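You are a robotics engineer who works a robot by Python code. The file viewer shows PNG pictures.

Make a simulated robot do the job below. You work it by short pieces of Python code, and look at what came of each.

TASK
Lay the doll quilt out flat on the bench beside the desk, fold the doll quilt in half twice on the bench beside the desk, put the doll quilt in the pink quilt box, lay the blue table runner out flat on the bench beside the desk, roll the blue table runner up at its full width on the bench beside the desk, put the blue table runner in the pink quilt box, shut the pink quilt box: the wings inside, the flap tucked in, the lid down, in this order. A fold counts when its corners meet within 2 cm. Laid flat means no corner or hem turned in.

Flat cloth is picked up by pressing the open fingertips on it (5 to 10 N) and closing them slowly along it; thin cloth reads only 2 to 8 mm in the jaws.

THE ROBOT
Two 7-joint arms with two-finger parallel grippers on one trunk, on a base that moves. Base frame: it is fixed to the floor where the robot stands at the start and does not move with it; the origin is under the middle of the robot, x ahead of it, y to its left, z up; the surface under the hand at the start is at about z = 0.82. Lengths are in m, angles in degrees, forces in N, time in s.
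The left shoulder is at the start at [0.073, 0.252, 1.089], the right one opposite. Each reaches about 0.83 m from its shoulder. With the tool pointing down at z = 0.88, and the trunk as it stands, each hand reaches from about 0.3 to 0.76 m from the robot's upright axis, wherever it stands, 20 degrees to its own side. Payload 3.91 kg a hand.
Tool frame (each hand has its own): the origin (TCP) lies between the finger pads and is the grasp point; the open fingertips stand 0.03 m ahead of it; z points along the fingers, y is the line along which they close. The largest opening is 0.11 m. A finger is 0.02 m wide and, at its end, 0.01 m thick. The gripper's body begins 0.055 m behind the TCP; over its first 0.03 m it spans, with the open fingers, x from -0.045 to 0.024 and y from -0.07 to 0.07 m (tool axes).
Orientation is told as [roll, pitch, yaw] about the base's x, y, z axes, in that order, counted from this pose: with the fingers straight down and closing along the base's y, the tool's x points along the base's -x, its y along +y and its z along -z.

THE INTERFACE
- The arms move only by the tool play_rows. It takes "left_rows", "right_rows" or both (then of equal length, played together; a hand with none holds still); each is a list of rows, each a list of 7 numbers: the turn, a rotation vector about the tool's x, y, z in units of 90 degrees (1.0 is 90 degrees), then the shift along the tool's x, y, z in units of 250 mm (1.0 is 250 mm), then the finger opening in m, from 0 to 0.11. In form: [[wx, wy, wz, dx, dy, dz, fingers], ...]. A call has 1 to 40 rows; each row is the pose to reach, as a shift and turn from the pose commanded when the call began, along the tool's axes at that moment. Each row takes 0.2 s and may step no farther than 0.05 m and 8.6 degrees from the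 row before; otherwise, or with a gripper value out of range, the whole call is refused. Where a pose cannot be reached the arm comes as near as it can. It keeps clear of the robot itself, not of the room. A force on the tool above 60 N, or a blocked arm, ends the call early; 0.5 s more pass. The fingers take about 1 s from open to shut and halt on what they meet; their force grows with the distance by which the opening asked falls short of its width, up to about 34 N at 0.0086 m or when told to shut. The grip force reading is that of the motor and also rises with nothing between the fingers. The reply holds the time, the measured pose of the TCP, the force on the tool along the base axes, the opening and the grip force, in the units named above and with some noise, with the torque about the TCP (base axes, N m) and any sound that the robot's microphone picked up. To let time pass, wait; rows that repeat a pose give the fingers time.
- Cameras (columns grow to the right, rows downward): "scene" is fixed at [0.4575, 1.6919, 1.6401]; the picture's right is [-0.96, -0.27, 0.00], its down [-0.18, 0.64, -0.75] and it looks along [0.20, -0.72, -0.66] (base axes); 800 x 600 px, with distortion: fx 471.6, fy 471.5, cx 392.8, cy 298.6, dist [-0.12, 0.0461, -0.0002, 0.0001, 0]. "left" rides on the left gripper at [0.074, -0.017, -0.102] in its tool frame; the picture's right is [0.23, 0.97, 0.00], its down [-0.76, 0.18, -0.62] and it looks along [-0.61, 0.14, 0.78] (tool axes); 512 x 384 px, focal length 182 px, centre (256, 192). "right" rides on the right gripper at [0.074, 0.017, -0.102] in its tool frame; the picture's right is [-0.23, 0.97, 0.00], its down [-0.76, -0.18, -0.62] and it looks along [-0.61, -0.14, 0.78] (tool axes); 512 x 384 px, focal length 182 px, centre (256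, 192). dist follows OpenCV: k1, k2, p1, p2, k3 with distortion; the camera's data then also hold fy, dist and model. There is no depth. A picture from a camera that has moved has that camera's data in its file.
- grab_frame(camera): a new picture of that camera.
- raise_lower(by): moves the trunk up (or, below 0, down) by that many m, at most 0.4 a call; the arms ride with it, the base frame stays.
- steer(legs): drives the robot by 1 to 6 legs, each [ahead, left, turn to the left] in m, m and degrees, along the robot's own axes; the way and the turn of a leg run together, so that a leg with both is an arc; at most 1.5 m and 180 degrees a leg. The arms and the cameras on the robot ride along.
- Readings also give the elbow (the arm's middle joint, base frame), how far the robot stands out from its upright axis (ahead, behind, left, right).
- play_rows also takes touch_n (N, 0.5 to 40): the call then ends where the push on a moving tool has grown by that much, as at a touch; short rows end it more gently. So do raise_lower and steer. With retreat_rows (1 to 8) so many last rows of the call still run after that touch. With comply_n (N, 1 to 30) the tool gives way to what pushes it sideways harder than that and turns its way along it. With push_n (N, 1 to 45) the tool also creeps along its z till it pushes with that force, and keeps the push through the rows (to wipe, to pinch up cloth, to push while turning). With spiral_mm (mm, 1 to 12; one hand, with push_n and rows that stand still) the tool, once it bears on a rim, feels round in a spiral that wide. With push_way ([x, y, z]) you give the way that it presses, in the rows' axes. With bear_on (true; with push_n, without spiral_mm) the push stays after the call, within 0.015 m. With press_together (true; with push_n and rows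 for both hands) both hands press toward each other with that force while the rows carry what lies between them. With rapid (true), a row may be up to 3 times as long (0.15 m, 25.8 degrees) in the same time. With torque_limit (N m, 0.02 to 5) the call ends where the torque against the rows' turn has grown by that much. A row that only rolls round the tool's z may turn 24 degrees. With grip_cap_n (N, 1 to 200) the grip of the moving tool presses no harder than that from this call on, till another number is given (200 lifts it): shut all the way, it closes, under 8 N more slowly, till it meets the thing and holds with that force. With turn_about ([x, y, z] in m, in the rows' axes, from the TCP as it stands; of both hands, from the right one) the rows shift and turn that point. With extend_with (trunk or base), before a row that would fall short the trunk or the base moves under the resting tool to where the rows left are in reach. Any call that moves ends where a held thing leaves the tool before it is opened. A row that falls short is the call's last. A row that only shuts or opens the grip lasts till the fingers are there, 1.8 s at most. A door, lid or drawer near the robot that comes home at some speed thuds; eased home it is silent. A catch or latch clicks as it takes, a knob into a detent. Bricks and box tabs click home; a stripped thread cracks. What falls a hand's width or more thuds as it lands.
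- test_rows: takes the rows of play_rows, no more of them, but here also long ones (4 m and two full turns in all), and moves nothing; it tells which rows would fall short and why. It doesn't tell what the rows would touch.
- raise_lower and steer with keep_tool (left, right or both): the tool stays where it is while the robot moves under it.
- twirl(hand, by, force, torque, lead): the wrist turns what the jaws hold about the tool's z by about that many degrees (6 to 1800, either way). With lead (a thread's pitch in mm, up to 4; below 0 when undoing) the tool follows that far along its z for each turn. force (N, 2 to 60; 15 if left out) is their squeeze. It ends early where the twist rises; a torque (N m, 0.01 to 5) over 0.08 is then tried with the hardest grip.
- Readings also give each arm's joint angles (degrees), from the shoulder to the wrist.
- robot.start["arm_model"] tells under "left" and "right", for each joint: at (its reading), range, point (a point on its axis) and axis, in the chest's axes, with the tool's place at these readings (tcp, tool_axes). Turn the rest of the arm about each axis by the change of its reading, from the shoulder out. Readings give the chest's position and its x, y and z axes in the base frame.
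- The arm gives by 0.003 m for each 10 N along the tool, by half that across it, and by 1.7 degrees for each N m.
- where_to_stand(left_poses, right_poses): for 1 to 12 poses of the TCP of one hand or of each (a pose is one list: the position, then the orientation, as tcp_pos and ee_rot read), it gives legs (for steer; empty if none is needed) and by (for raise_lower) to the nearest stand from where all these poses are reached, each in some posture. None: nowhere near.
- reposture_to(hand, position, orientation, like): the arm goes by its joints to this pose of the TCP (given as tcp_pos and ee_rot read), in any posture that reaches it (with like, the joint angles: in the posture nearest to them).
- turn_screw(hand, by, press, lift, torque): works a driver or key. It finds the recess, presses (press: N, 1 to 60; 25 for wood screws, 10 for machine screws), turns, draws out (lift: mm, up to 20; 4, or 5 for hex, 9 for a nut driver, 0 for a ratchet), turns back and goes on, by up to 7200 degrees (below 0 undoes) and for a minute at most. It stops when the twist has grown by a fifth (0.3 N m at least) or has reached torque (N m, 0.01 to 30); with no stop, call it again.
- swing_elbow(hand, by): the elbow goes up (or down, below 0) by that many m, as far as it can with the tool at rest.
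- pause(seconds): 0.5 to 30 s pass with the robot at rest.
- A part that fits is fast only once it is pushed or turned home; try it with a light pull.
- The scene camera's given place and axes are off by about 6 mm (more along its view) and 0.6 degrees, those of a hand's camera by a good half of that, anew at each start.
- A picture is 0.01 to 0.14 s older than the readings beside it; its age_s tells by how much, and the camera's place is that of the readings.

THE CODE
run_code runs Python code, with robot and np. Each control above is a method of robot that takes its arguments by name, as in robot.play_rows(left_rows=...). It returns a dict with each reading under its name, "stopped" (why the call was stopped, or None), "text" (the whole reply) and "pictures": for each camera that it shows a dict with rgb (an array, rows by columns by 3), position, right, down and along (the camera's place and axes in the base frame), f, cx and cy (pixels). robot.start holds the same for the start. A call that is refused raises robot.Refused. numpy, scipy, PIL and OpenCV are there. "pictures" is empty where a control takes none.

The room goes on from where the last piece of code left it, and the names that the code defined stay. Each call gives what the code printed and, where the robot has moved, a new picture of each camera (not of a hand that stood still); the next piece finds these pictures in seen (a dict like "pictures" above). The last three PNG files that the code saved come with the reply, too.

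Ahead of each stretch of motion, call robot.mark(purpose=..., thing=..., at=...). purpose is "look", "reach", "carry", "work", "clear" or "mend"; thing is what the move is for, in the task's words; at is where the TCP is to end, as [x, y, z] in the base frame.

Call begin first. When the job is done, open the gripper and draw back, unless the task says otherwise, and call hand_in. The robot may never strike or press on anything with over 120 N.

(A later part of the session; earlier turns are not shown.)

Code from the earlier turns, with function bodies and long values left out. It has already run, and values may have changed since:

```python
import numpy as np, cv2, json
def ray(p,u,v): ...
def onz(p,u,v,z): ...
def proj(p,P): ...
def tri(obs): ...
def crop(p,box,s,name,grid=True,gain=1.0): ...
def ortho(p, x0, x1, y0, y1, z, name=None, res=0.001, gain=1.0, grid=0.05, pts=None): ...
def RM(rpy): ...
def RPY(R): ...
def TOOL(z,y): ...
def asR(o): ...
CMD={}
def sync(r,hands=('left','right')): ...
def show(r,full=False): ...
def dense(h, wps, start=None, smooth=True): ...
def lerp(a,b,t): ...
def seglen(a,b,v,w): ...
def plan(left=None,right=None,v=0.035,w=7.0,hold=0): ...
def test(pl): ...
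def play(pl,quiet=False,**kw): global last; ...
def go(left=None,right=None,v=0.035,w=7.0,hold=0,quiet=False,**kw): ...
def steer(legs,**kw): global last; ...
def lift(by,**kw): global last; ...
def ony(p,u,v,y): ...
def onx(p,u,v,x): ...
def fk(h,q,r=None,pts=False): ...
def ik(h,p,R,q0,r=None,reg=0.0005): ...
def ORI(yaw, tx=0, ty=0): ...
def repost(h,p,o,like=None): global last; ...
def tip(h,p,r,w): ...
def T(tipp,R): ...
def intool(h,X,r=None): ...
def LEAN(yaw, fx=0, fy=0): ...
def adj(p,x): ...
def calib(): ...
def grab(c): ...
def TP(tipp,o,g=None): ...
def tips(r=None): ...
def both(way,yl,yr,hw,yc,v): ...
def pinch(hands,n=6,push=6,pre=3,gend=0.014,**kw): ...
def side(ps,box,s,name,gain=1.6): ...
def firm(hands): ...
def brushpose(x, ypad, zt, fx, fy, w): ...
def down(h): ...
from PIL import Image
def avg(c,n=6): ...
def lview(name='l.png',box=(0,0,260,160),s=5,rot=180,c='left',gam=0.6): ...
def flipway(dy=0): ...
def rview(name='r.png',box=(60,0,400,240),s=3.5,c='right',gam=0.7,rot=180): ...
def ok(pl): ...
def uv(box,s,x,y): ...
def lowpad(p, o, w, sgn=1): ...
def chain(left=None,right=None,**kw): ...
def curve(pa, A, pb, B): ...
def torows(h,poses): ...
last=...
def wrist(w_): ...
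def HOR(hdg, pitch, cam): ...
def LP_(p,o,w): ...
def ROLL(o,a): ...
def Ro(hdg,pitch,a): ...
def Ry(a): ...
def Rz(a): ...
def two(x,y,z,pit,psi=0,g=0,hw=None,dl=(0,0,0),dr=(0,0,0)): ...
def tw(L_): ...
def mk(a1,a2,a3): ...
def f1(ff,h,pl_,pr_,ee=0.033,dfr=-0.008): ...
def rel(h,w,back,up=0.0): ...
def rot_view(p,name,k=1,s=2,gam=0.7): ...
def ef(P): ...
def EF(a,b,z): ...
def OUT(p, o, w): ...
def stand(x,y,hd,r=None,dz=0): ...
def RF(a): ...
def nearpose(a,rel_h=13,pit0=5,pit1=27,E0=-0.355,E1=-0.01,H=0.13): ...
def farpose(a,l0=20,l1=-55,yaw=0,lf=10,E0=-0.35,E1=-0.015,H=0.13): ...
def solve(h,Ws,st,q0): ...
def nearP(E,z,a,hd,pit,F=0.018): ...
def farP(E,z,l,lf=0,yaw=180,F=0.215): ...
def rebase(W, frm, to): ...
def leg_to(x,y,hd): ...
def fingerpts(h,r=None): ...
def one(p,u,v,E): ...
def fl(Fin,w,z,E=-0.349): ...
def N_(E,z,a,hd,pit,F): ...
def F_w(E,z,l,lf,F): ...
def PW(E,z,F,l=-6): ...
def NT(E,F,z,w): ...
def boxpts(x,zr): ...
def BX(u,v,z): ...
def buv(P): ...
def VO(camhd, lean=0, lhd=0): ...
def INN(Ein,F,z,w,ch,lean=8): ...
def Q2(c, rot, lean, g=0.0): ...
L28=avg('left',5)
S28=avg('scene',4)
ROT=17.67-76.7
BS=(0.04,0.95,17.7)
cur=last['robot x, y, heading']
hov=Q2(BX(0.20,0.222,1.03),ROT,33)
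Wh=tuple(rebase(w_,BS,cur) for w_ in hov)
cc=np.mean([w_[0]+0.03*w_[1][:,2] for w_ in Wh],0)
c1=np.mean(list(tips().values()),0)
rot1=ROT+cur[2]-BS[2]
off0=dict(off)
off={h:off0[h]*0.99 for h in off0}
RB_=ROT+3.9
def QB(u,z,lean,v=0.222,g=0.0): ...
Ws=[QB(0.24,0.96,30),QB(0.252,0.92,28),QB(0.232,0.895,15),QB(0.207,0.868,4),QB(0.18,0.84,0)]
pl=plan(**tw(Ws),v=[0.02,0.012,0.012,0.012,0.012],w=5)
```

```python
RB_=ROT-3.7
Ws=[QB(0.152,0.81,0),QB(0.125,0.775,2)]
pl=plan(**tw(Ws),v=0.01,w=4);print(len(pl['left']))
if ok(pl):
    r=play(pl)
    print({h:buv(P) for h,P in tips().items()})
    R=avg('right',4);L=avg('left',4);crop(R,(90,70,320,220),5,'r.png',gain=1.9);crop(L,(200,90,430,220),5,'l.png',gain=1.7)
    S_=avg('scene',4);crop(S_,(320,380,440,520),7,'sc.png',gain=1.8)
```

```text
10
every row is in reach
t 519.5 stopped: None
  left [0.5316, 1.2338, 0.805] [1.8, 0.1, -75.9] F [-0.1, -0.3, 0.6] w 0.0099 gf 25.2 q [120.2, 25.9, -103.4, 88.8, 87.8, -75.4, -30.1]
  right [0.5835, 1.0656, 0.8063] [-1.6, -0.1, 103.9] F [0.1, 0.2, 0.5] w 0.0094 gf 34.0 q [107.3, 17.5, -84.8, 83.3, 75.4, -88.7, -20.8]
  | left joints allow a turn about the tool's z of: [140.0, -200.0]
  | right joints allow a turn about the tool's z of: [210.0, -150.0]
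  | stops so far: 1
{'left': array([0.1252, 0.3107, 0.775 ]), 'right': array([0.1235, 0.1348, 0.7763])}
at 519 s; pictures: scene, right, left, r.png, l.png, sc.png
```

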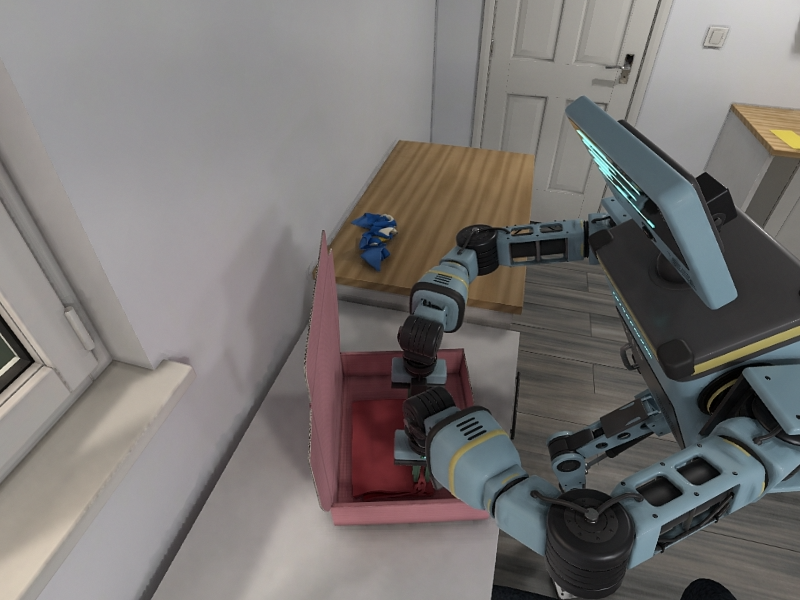

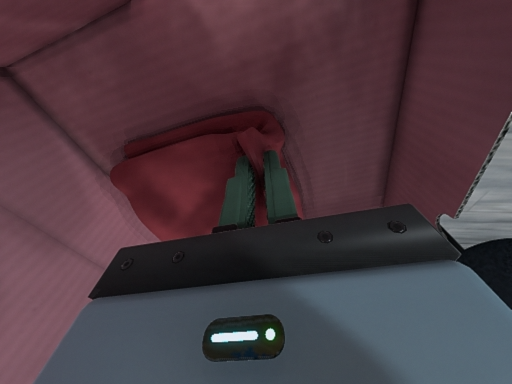

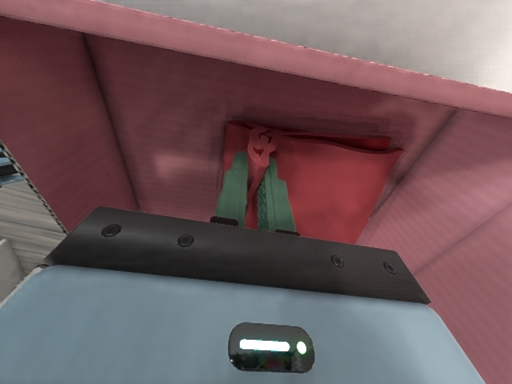

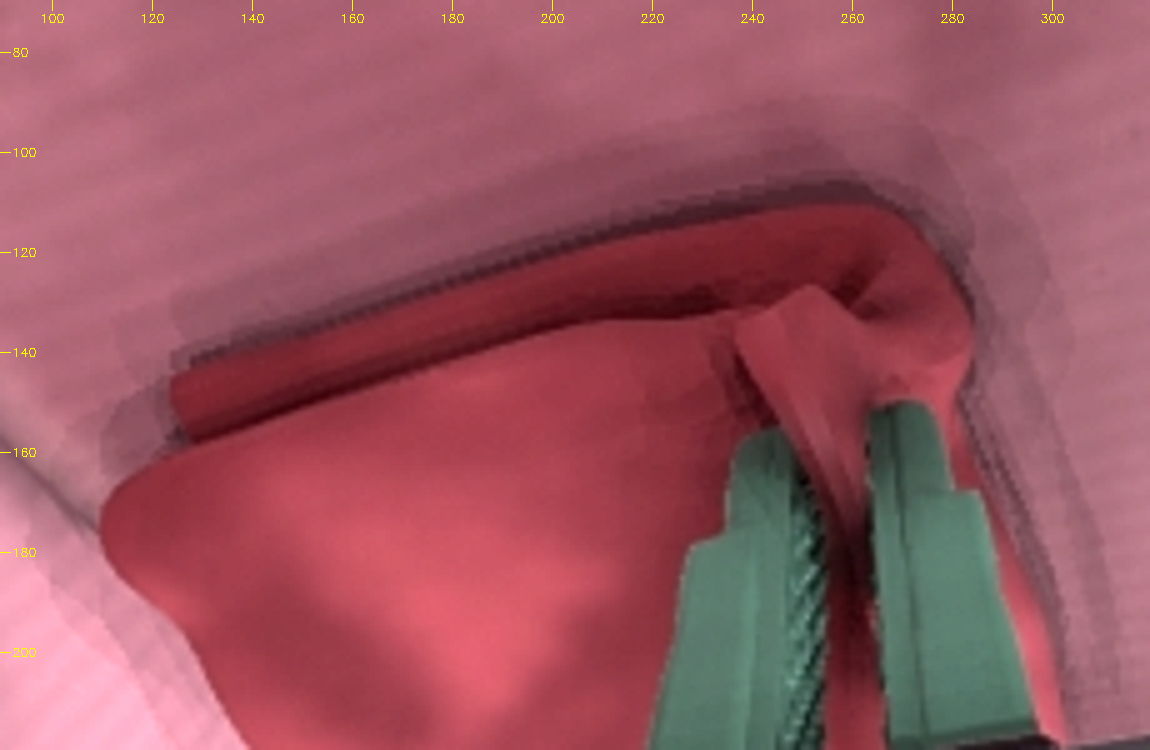

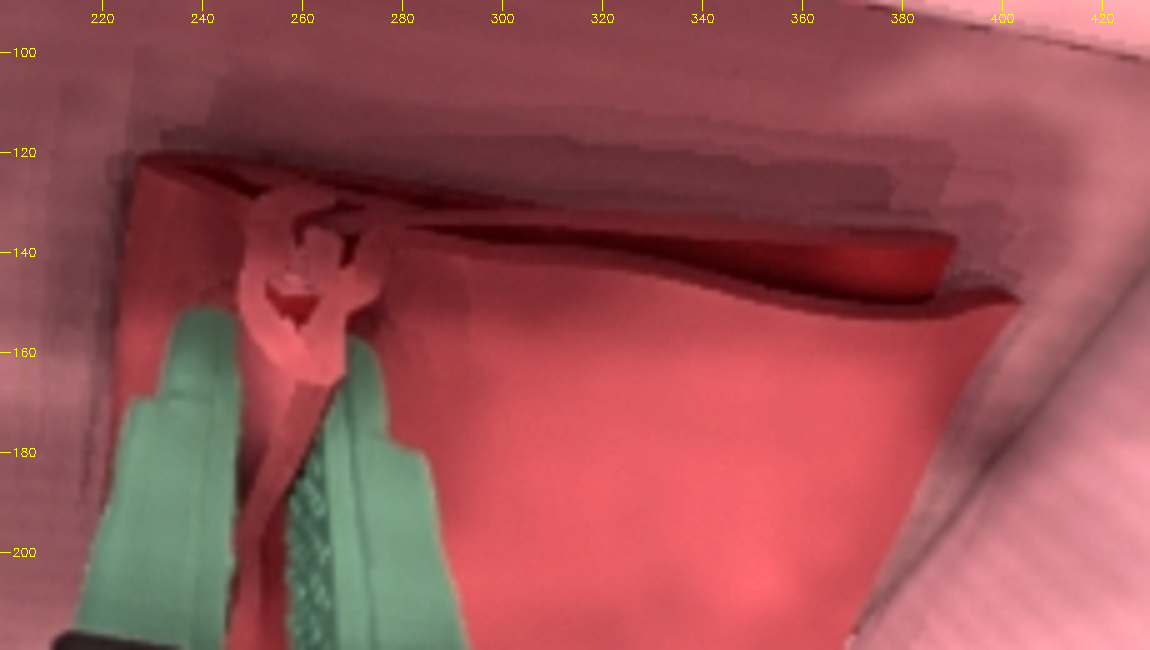

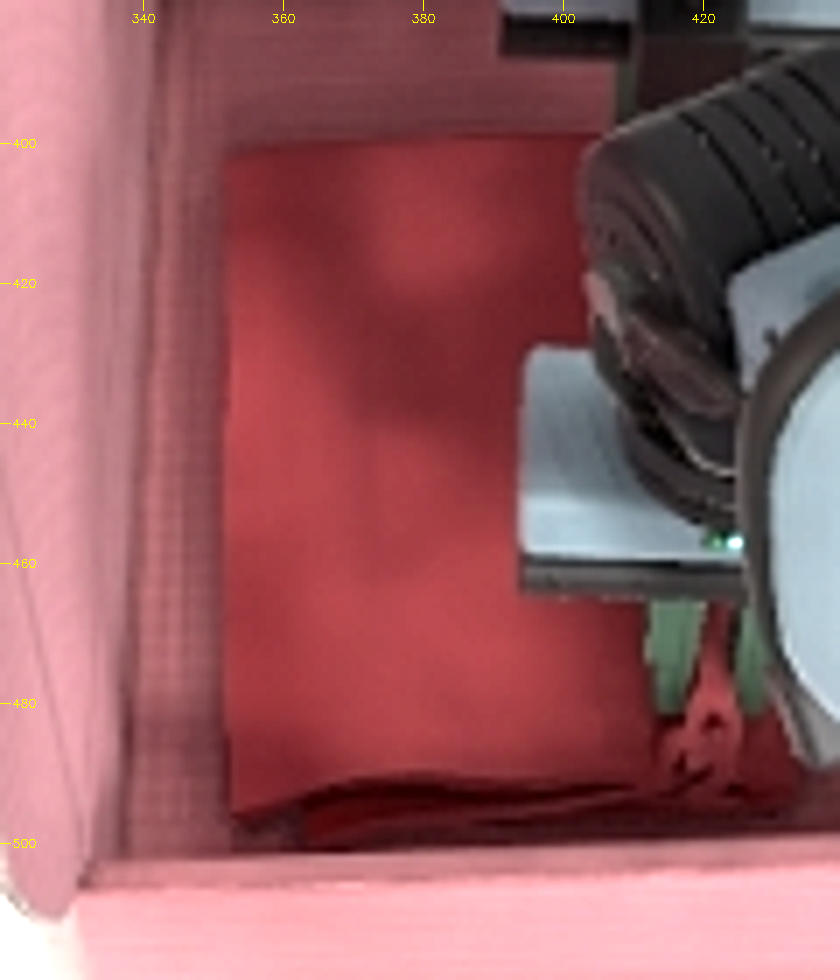

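```python
R29,L29,S29=R,L,S_
for nm,ob in[('I',[(L29,404,149.5),(S29,352.5,496)]),('K',[(L29,391,137),(S29,363,498.5)]),('topfar',[(R29,109.5,176),(S29,351.5,403)])]:
    P,er=tri(ob);print(nm,buv(P),er)
for nm,p_,px,z in[('lowfar',R29,(123.5,147),.75),('topfar',R29,(109.5,176),.764),('lowbelly',L29,(227.5,122),.752),('lowhem',L29,(305,130),.743),('I',L29,(404,149.5),.766),('K',L29,(391,137),.759),('backwall',L29,(420,157),.742),('backwall',R29,(100,168),.742)]:
    print(nm,buv(onz(p_,*px,z)))
crop(L29,(330,115,420,175),12,'l.png',gain=2.4);crop(S29,(340,475,440,510),11,'sc.png',gain=2.6)
```

```text
I [0.2596 0.3333 0.7577] [0.0033, 0.0033]
K [0.2384 0.3419 0.7607] [0.0045, 0.0045]
topfar [0.2655 0.1129 0.7664] [0.0018, 0.0018]
lowfar [0.2432 0.0966 0.75  ]
topfar [0.2661 0.1146 0.764 ]
lowbelly [0.0982 0.3344 0.752 ]
lowhem [0.1676 0.3353 0.743 ]
I [0.2493 0.3395 0.766 ]
K [0.2371 0.3459 0.759 ]
backwall [0.2959 0.3266 0.742 ]
backwall [0.294  0.1112 0.742 ]
at 519 s; pictures: l.png, sc.png
```

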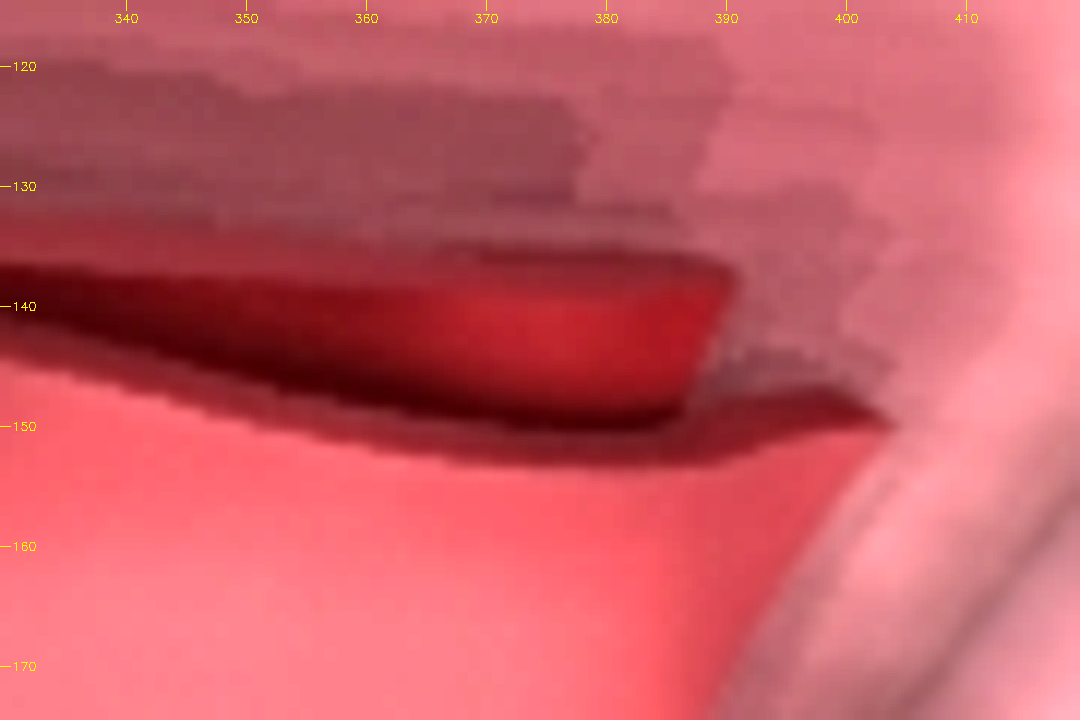

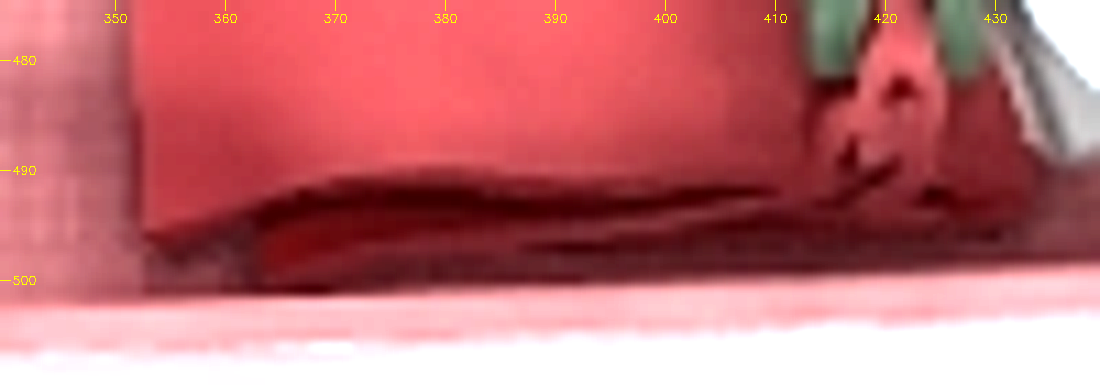

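```python
Ws=[QB(0.104,0.765,12)]
pl=plan(**tw(Ws),v=0.006,w=4);print(len(pl['left']))
if ok(pl):
    r=play(pl)
    print({h:buv(P) for h,P in tips().items()})
    R=avg('right',4);L=avg('left',4);crop(R,(90,70,320,220),5,'r.png',gain=1.9);crop(L,(200,90,430,220),5,'l.png',gain=2.0)
    S_=avg('scene',4);crop(S_,(340,455,460,510),9,'sc.png',gain=2.6)
```

```text
5
every row is in reach
t 520.9 stopped: None
  left [0.5063, 1.2264, 0.7959] [12.2, -0.3, -76.1] F [1.5, -0.7, 3.9] w 0.01 gf 25.9 q [121.5, 30.3, -107.4, 103.5, 73.8, -69.1, -16.2]
  right [0.5574, 1.058, 0.7956] [-11.7, 0.0, 103.8] F [0.5, -0.8, 3.7] w 0.0094 gf 34.4 q [106.2, 21.2, -88.0, 97.2, 64.3, -86.4, -9.5]
  | left joints allow a turn about the tool's z of: [160.0, -220.0]
  | right joints allow a turn about the tool's z of: [210.0, -170.0]
  | stops so far: 1
{'left': array([0.1043, 0.3108, 0.7666]), 'right': array([0.1016, 0.135 , 0.7662])}
at 521 s; pictures: scene, right, left, r.png, l.png, sc.png
```

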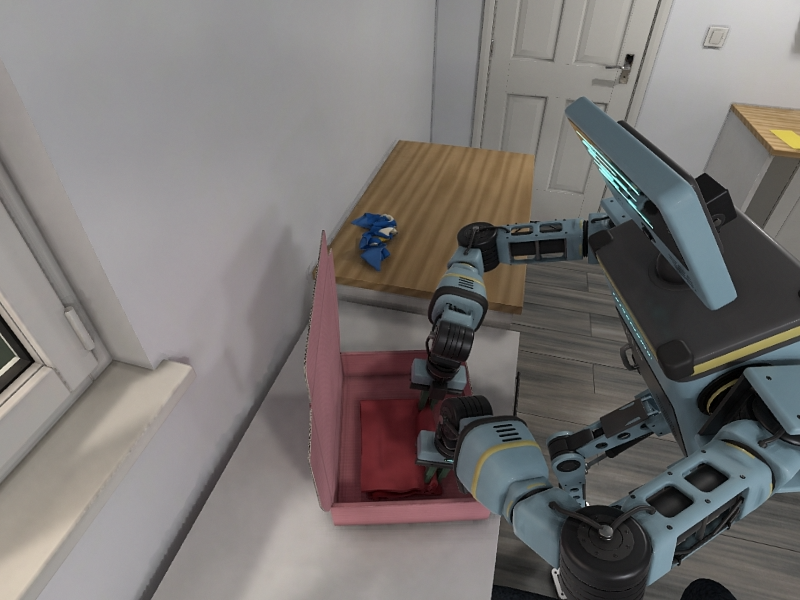

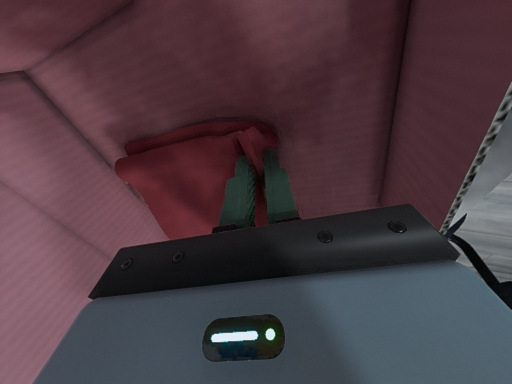

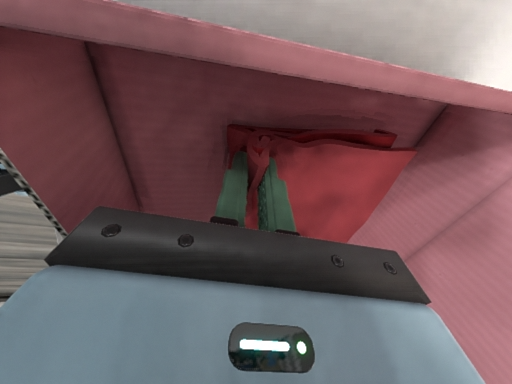

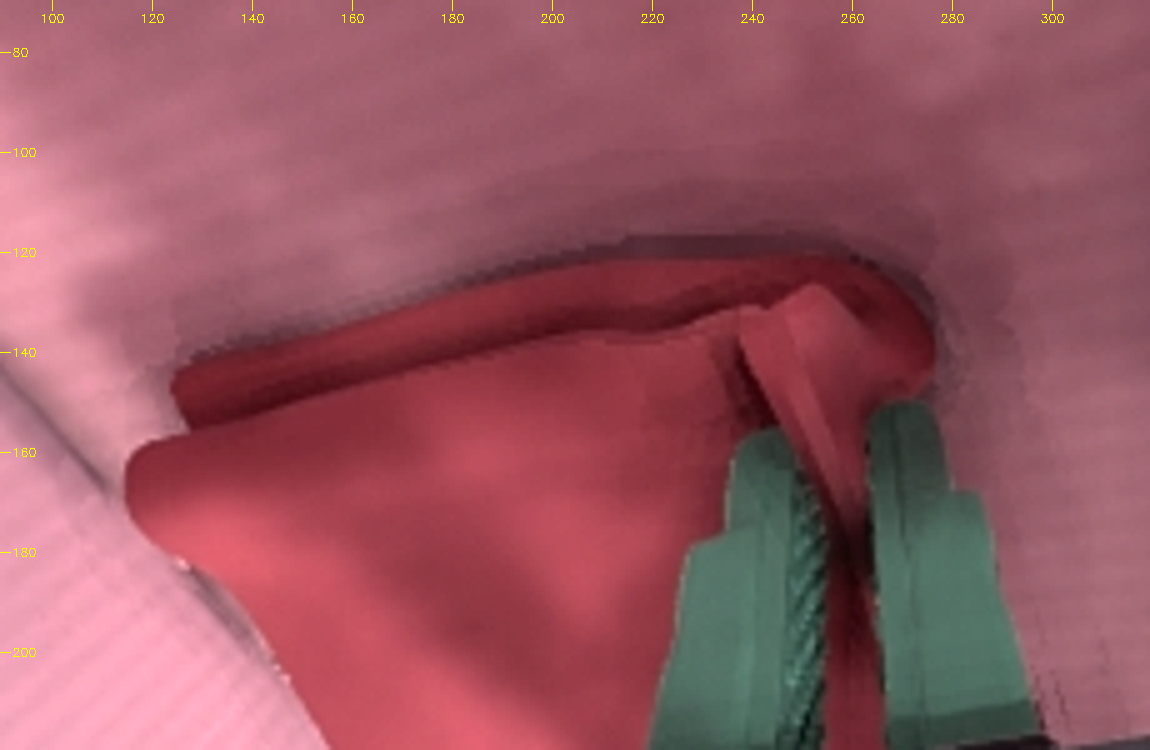

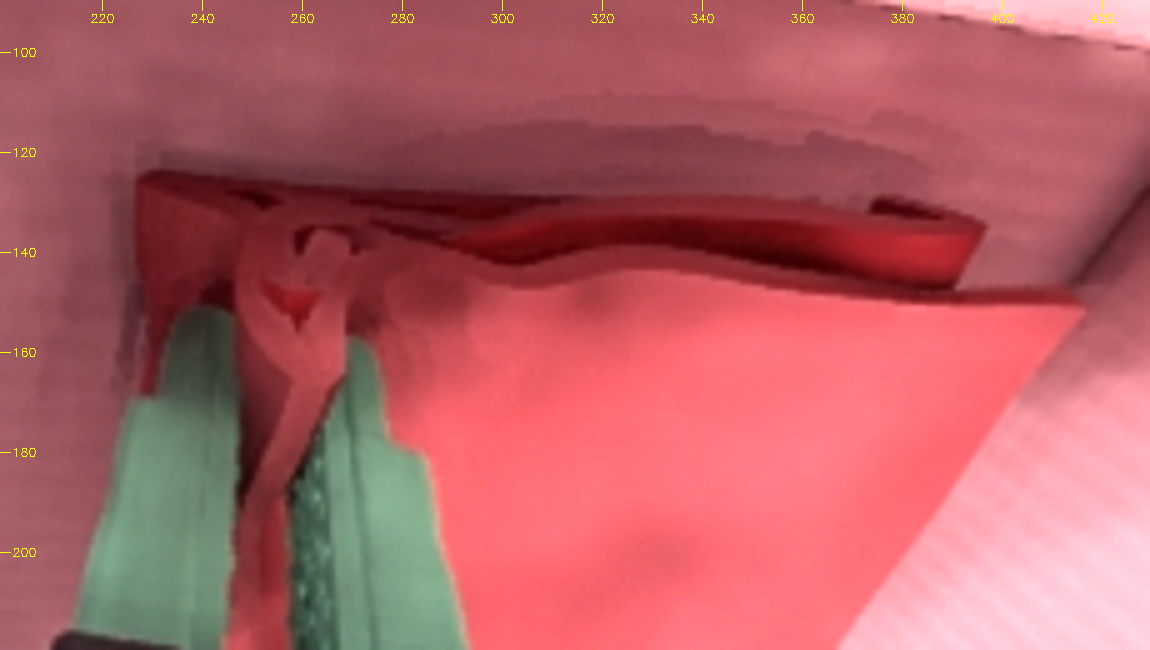

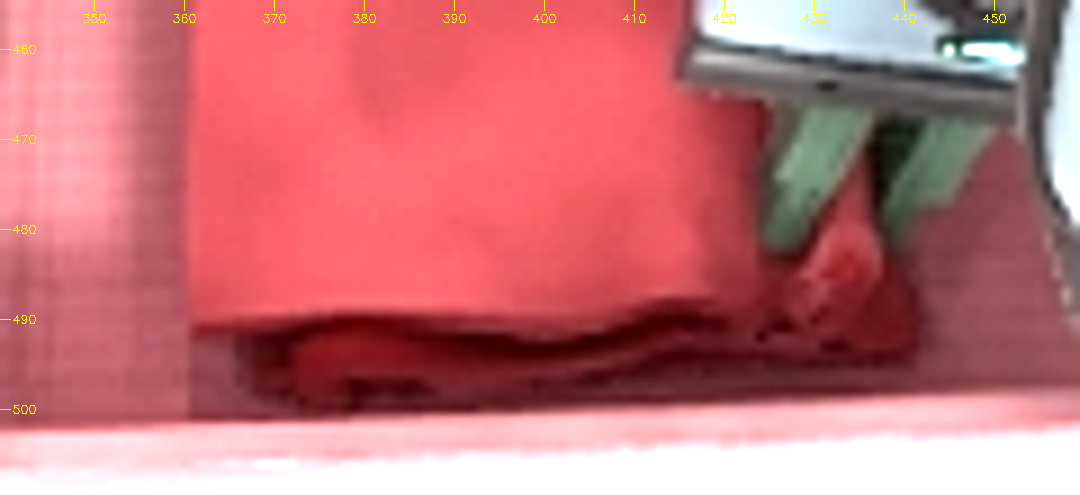

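```python
L30=avg('left',12);S30=avg('scene',12);R30=R
def enh(p,box,s,name,lo=None,hi=None,gam=0.7):
    a=np.array(Image.fromarray(p['rgb']).crop(box).resize(((box[2]-box[0])*s,(box[3]-box[1])*s),Image.BICUBIC)).astype(float)
    lo=np.percentile(a,0.5) if lo is None else lo;hi=np.percentile(a,99.5) if hi is None else hi
    q=dict(p);b=np.clip((p['rgb'].astype(float)-lo)/(hi-lo),0,1)**gam*255;q['rgb']=b.astype(np.uint8);crop(q,box,s,name)
enh(L30,(340,115,425,170),13,'l.png');enh(S30,(352,478,412,508),18,'sc.png')
for nm,ob in[('I',[(L30,416.5,151.5),(S30,360.5,490.5)]),('K',[(L30,396.5,135),(S30,372,497)])]:
    P,er=tri(ob);print(nm,buv(P),er)
for nm,p_,px,z in[('lowfar',R30,(123.5,147),.75),('topfar',R30,(114.5,167),.764),('dark',L30,(374,130.5),.745),('dark',L30,(390,133),.745)]:
    print(nm,buv(onz(p_,*px,z)))
```

```text
I [0.2431 0.3341 0.782 ] [0.0029, 0.0029]
K [0.2212 0.3436 0.7728] [0.0029, 0.0029]
lowfar [0.2426 0.0993 0.75  ]
topfar [0.2556 0.1128 0.764 ]
dark [0.2244 0.3395 0.745 ]
dark [0.2457 0.3387 0.745 ]
at 521 s; pictures: l.png, sc.png
```

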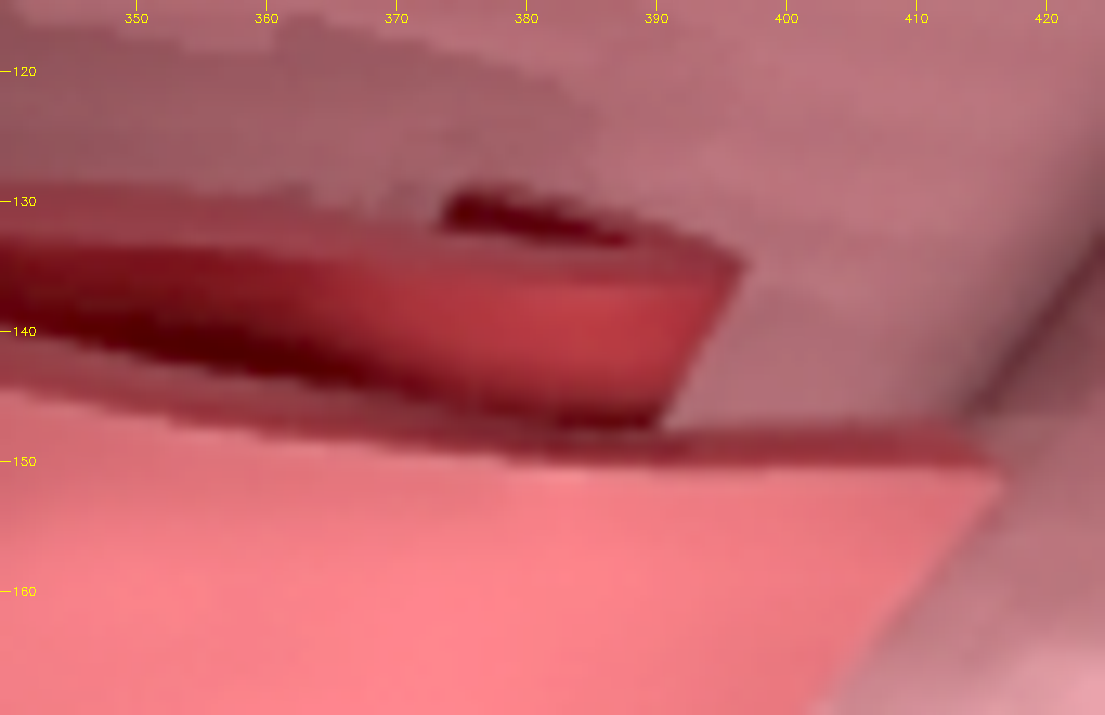

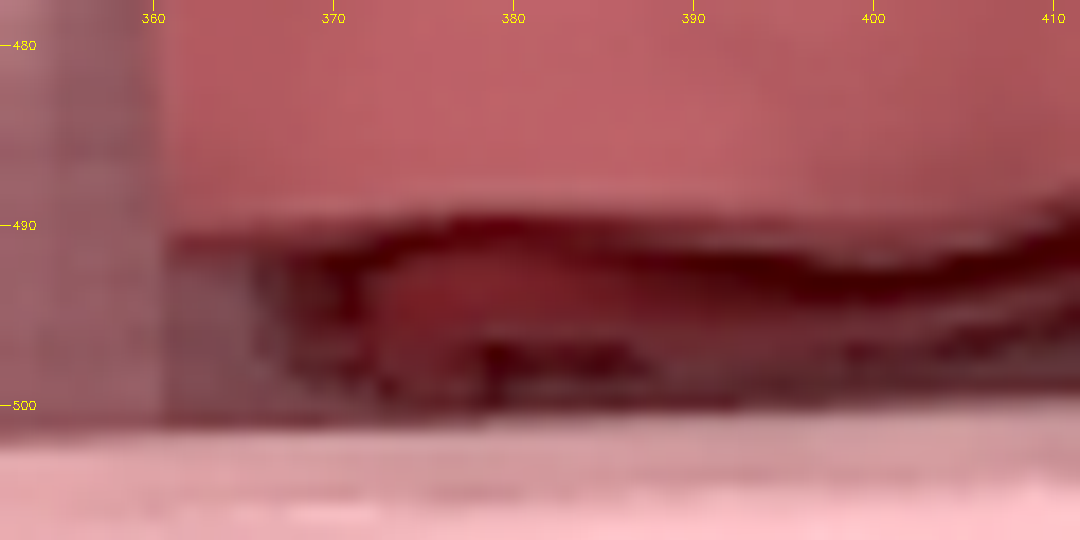

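```python
Ws=[QB(0.125,0.81,10),QB(0.18,0.868,14),QB(0.235,0.905,24),QB(0.252,0.917,28)]
pl=plan(**tw(Ws),v=0.018,w=5);print(len(pl['left']))
if ok(pl):
    robot.mark(purpose='mend',thing='doll quilt',at=[float(x) for x in Ws[-1][0][0]])
    r=play(pl)
    R=avg('right',3);L=avg('left',3);enh(R,(190,60,340,220),5,'r.png');enh(L,(170,50,320,190),6,'l.png')
    S_=avg('scene',4);enh(S_,(320,390,420,510),8,'sc.png')
```

```text
14
every row is in reach
t 524.3 stopped: None
  left [0.6386, 1.269, 0.9432] [28.0, 0.2, -76.3] F [-0.2, -0.2, 0.1] w 0.0094 gf 24.7 q [131.0, 24.7, -100.5, 82.5, 76.3, -69.0, -32.2]
  right [0.6915, 1.1001, 0.9449] [-28.0, -0.1, 104.0] F [-0.2, 0.5, -0.7] w 0.0093 gf 33.4 q [120.5, 14.2, -84.1, 75.5, 62.8, -83.4, -24.8]
  | left joints allow a turn about the tool's z of: [140.0, -210.0]
  | right joints allow a turn about the tool's z of: [240.0, -150.0]
  | stops so far: 1
at 526 s; pictures: scene, right, left, r.png, l.png, sc.png
```

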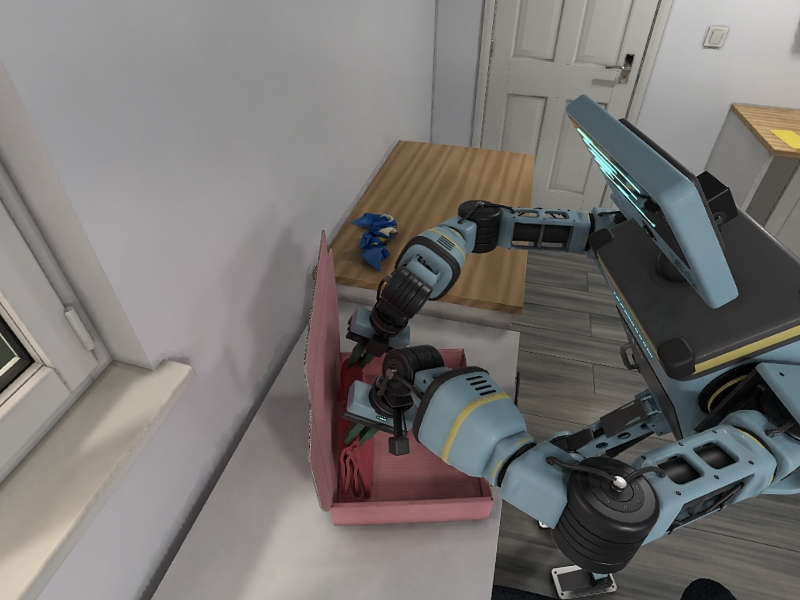

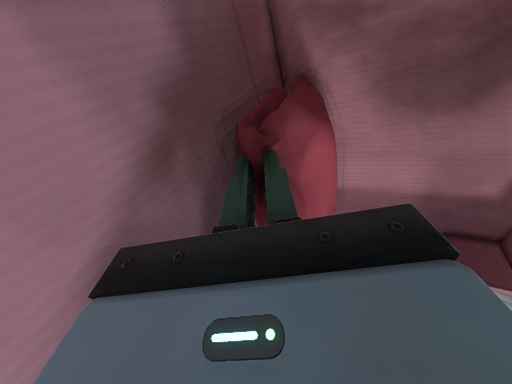

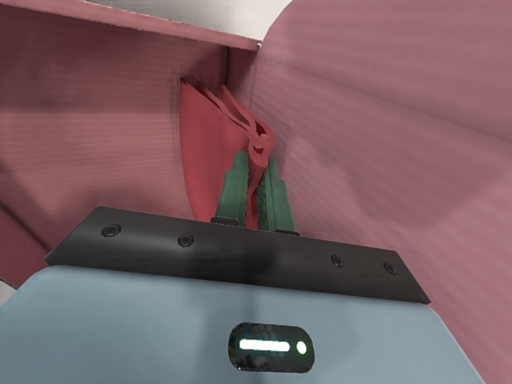

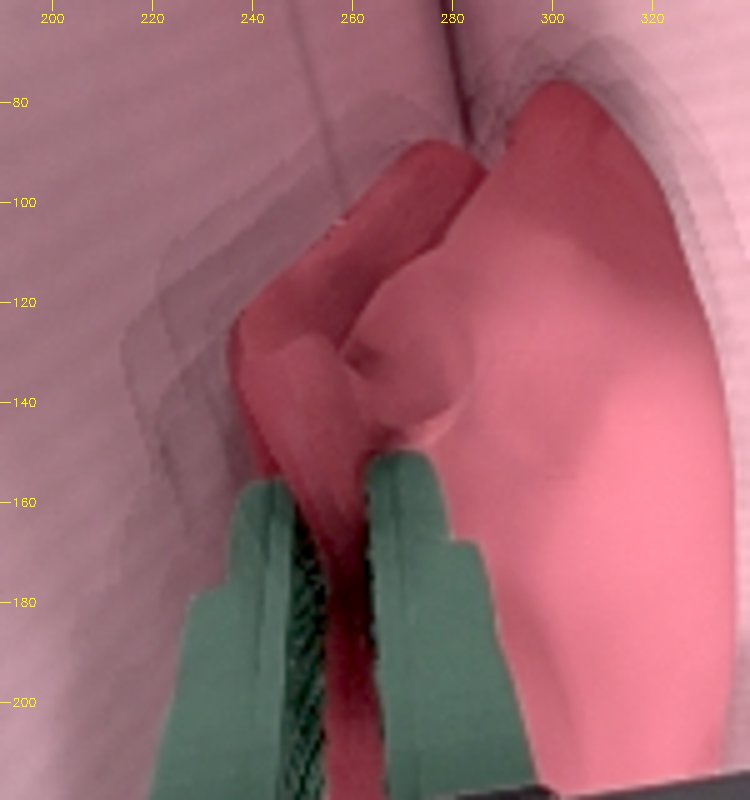

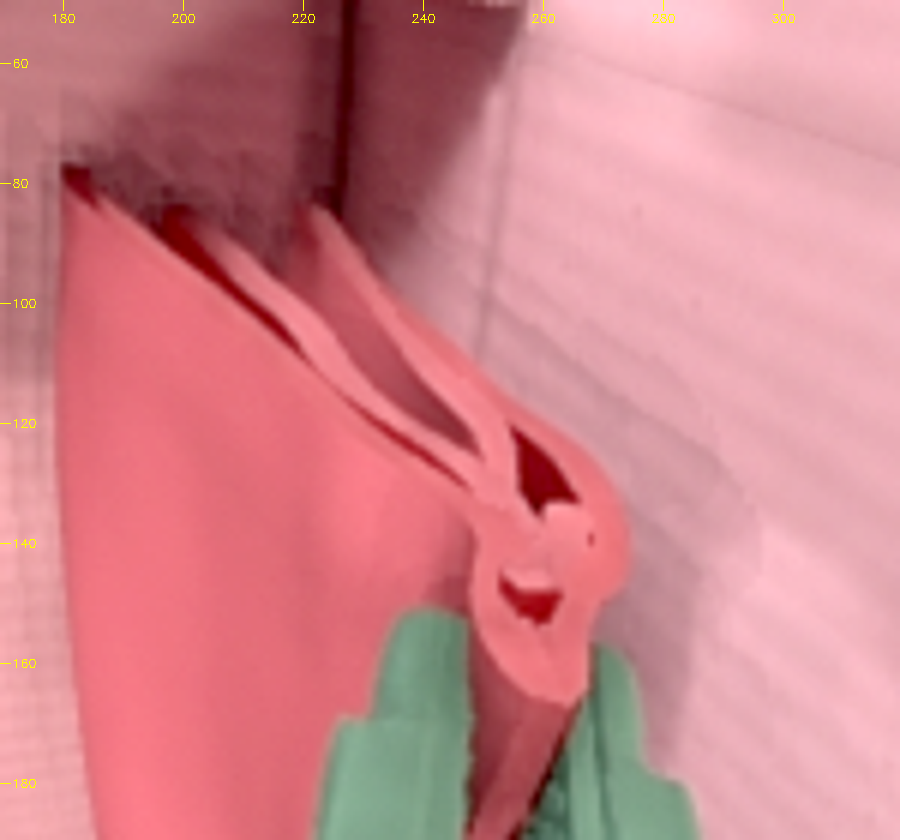

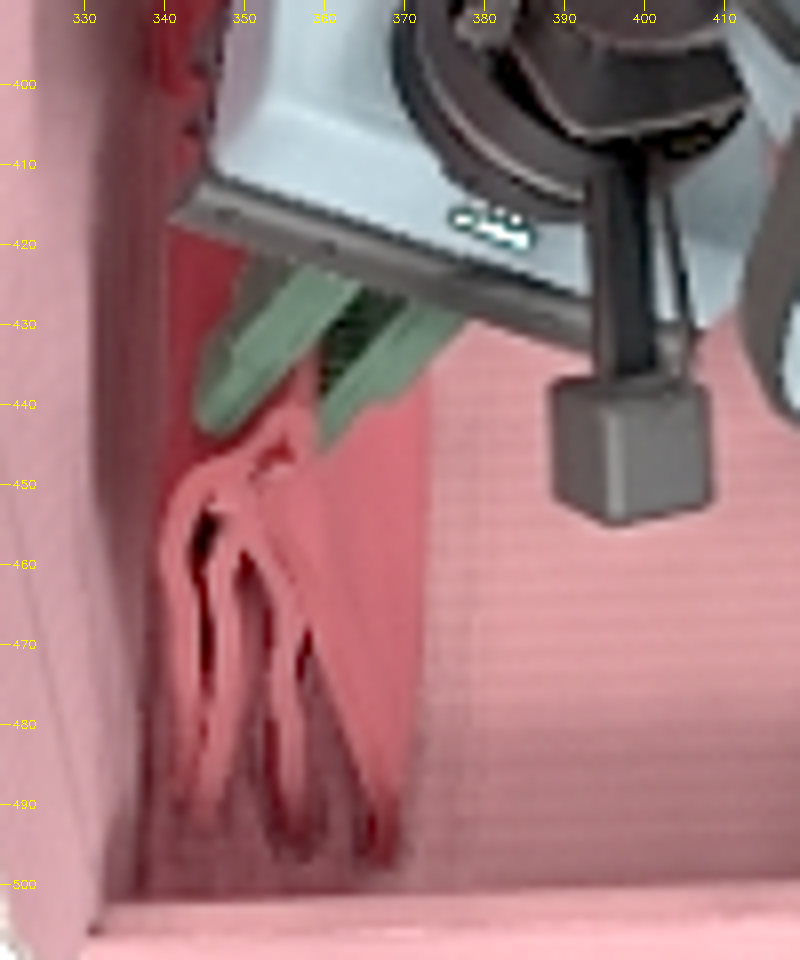

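```python
Ws=[QB(0.256,0.923,28),QB(0.248,0.913,25),QB(0.212,0.902,17),QB(0.177,0.881,12),QB(0.138,0.841,10),QB(0.109,0.797,10),QB(0.100,0.775,10)]
pl=plan(**tw(Ws),v=[0.004,0.005,0.01,0.012,0.012,0.012,0.008],w=4);print(len(pl['left']))
if ok(pl):
    robot.mark(purpose='carry',thing='doll quilt',at=[float(x) for x in Ws[-1][0][0]])
    r=play(pl)
    R=avg('right',6);L=avg('left',6);enh(R,(90,90,320,220),5,'r.png');enh(L,(210,100,440,200),5,'l.png')
    S_=avg('scene',6);enh(S_,(345,465,455,510),10,'sc.png')
```

```text
26
every row is in reach
t 531.4 stopped: None
  left [0.5026, 1.2247, 0.8048] [9.9, 0.1, -76.1] F [-1.2, -0.3, 1.3] w 0.0093 gf 24.8 q [121.5, 30.3, -106.0, 102.9, 77.0, -71.3, -18.0]
  right [0.5548, 1.0575, 0.8067] [-10.0, 0.0, 104.1] F [-0.5, 1.7, 0.1] w 0.0094 gf 33.9 q [107.0, 21.2, -87.4, 97.1, 66.9, -87.3, -10.4]
  | left joints allow a turn about the tool's z of: [150.0, -220.0]
  | right joints allow a turn about the tool's z of: [200.0, -160.0]
  | stops so far: 1
at 531 s; pictures: scene, right, left, r.png, l.png, sc.png
```

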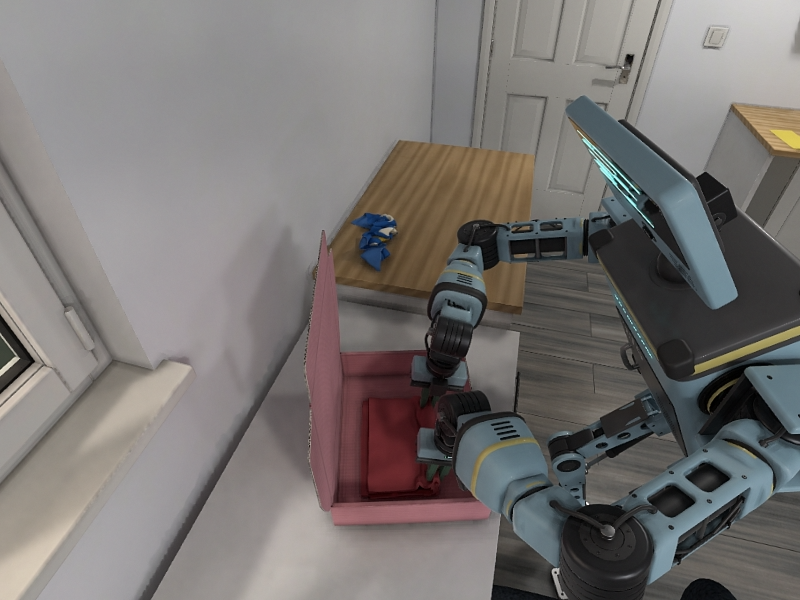

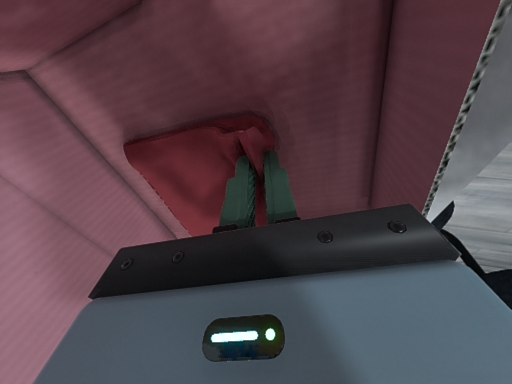

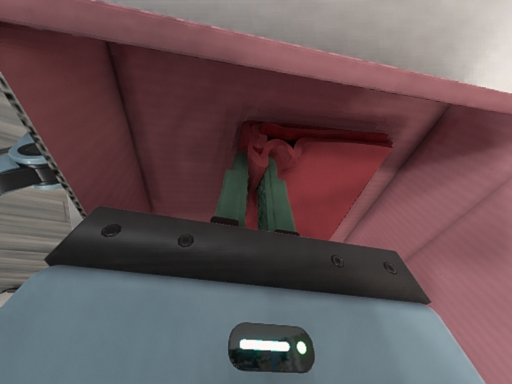

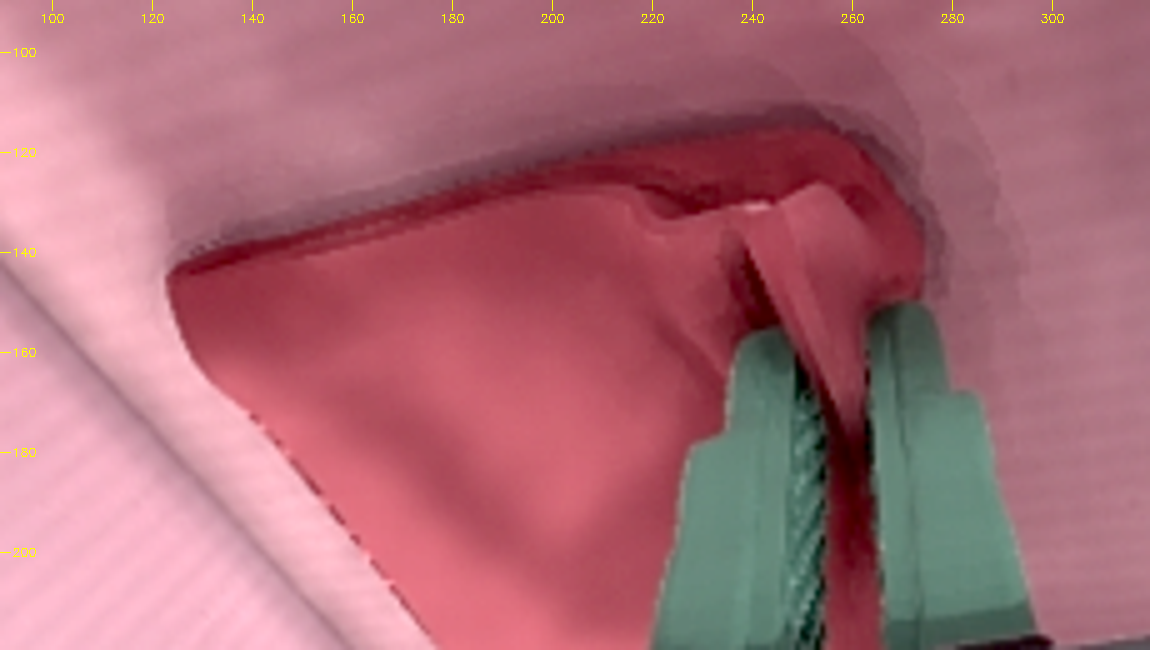

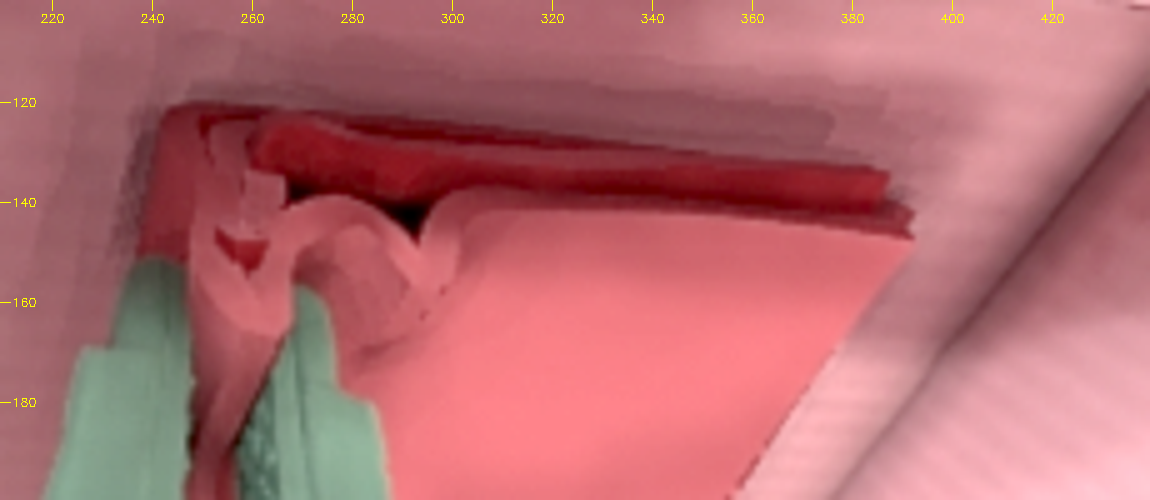

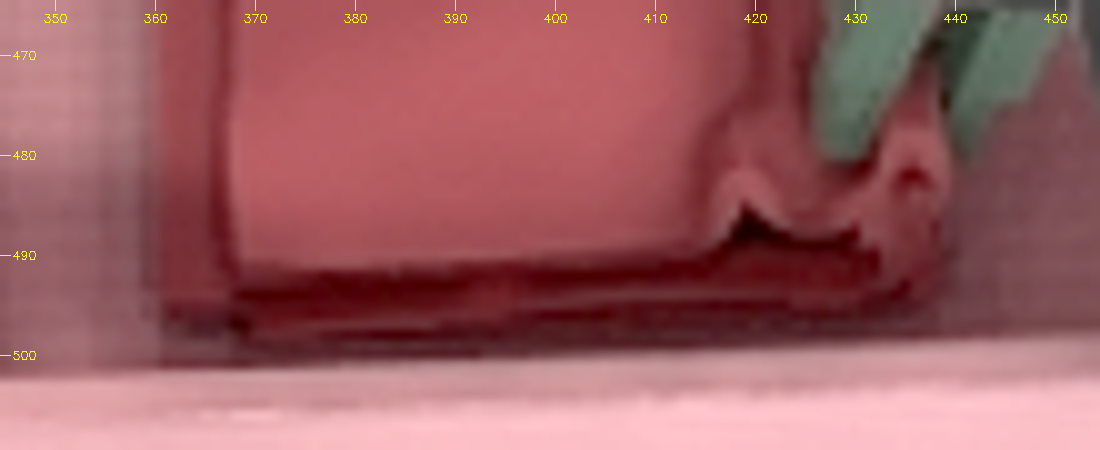

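```python
S=avg('scene',4);Lp=avg('left',3);Rp=avg('right',3)
Image.fromarray(S['rgb']).save('s.png')
crop(Lp,(0,0,512,384),2,'l.png');crop(Rp,(0,0,512,384),2,'r.png')
print(CMD)
print({h:buv(p) for h,p in tips().items()})
```

```text
{'left': (array([0.5037, 1.2242, 0.8045]), array([[-0.2414,  0.9557,  0.1685],
       [ 0.9704,  0.2377,  0.0419],
       [ 0.    ,  0.1736, -0.9848]]), 0.0), 'right': (array([0.557 , 1.0571, 0.8045]), array([[ 0.2414, -0.9557,  0.1685],
       [-0.9704, -0.2377,  0.0419],
       [ 0.    , -0.1736, -0.9848]]), 0.0)}
{'left': array([0.099 , 0.3106, 0.7752]), 'right': array([0.0981, 0.1354, 0.7772])}
at 531 s; pictures: s.png, l.png, r.png
```

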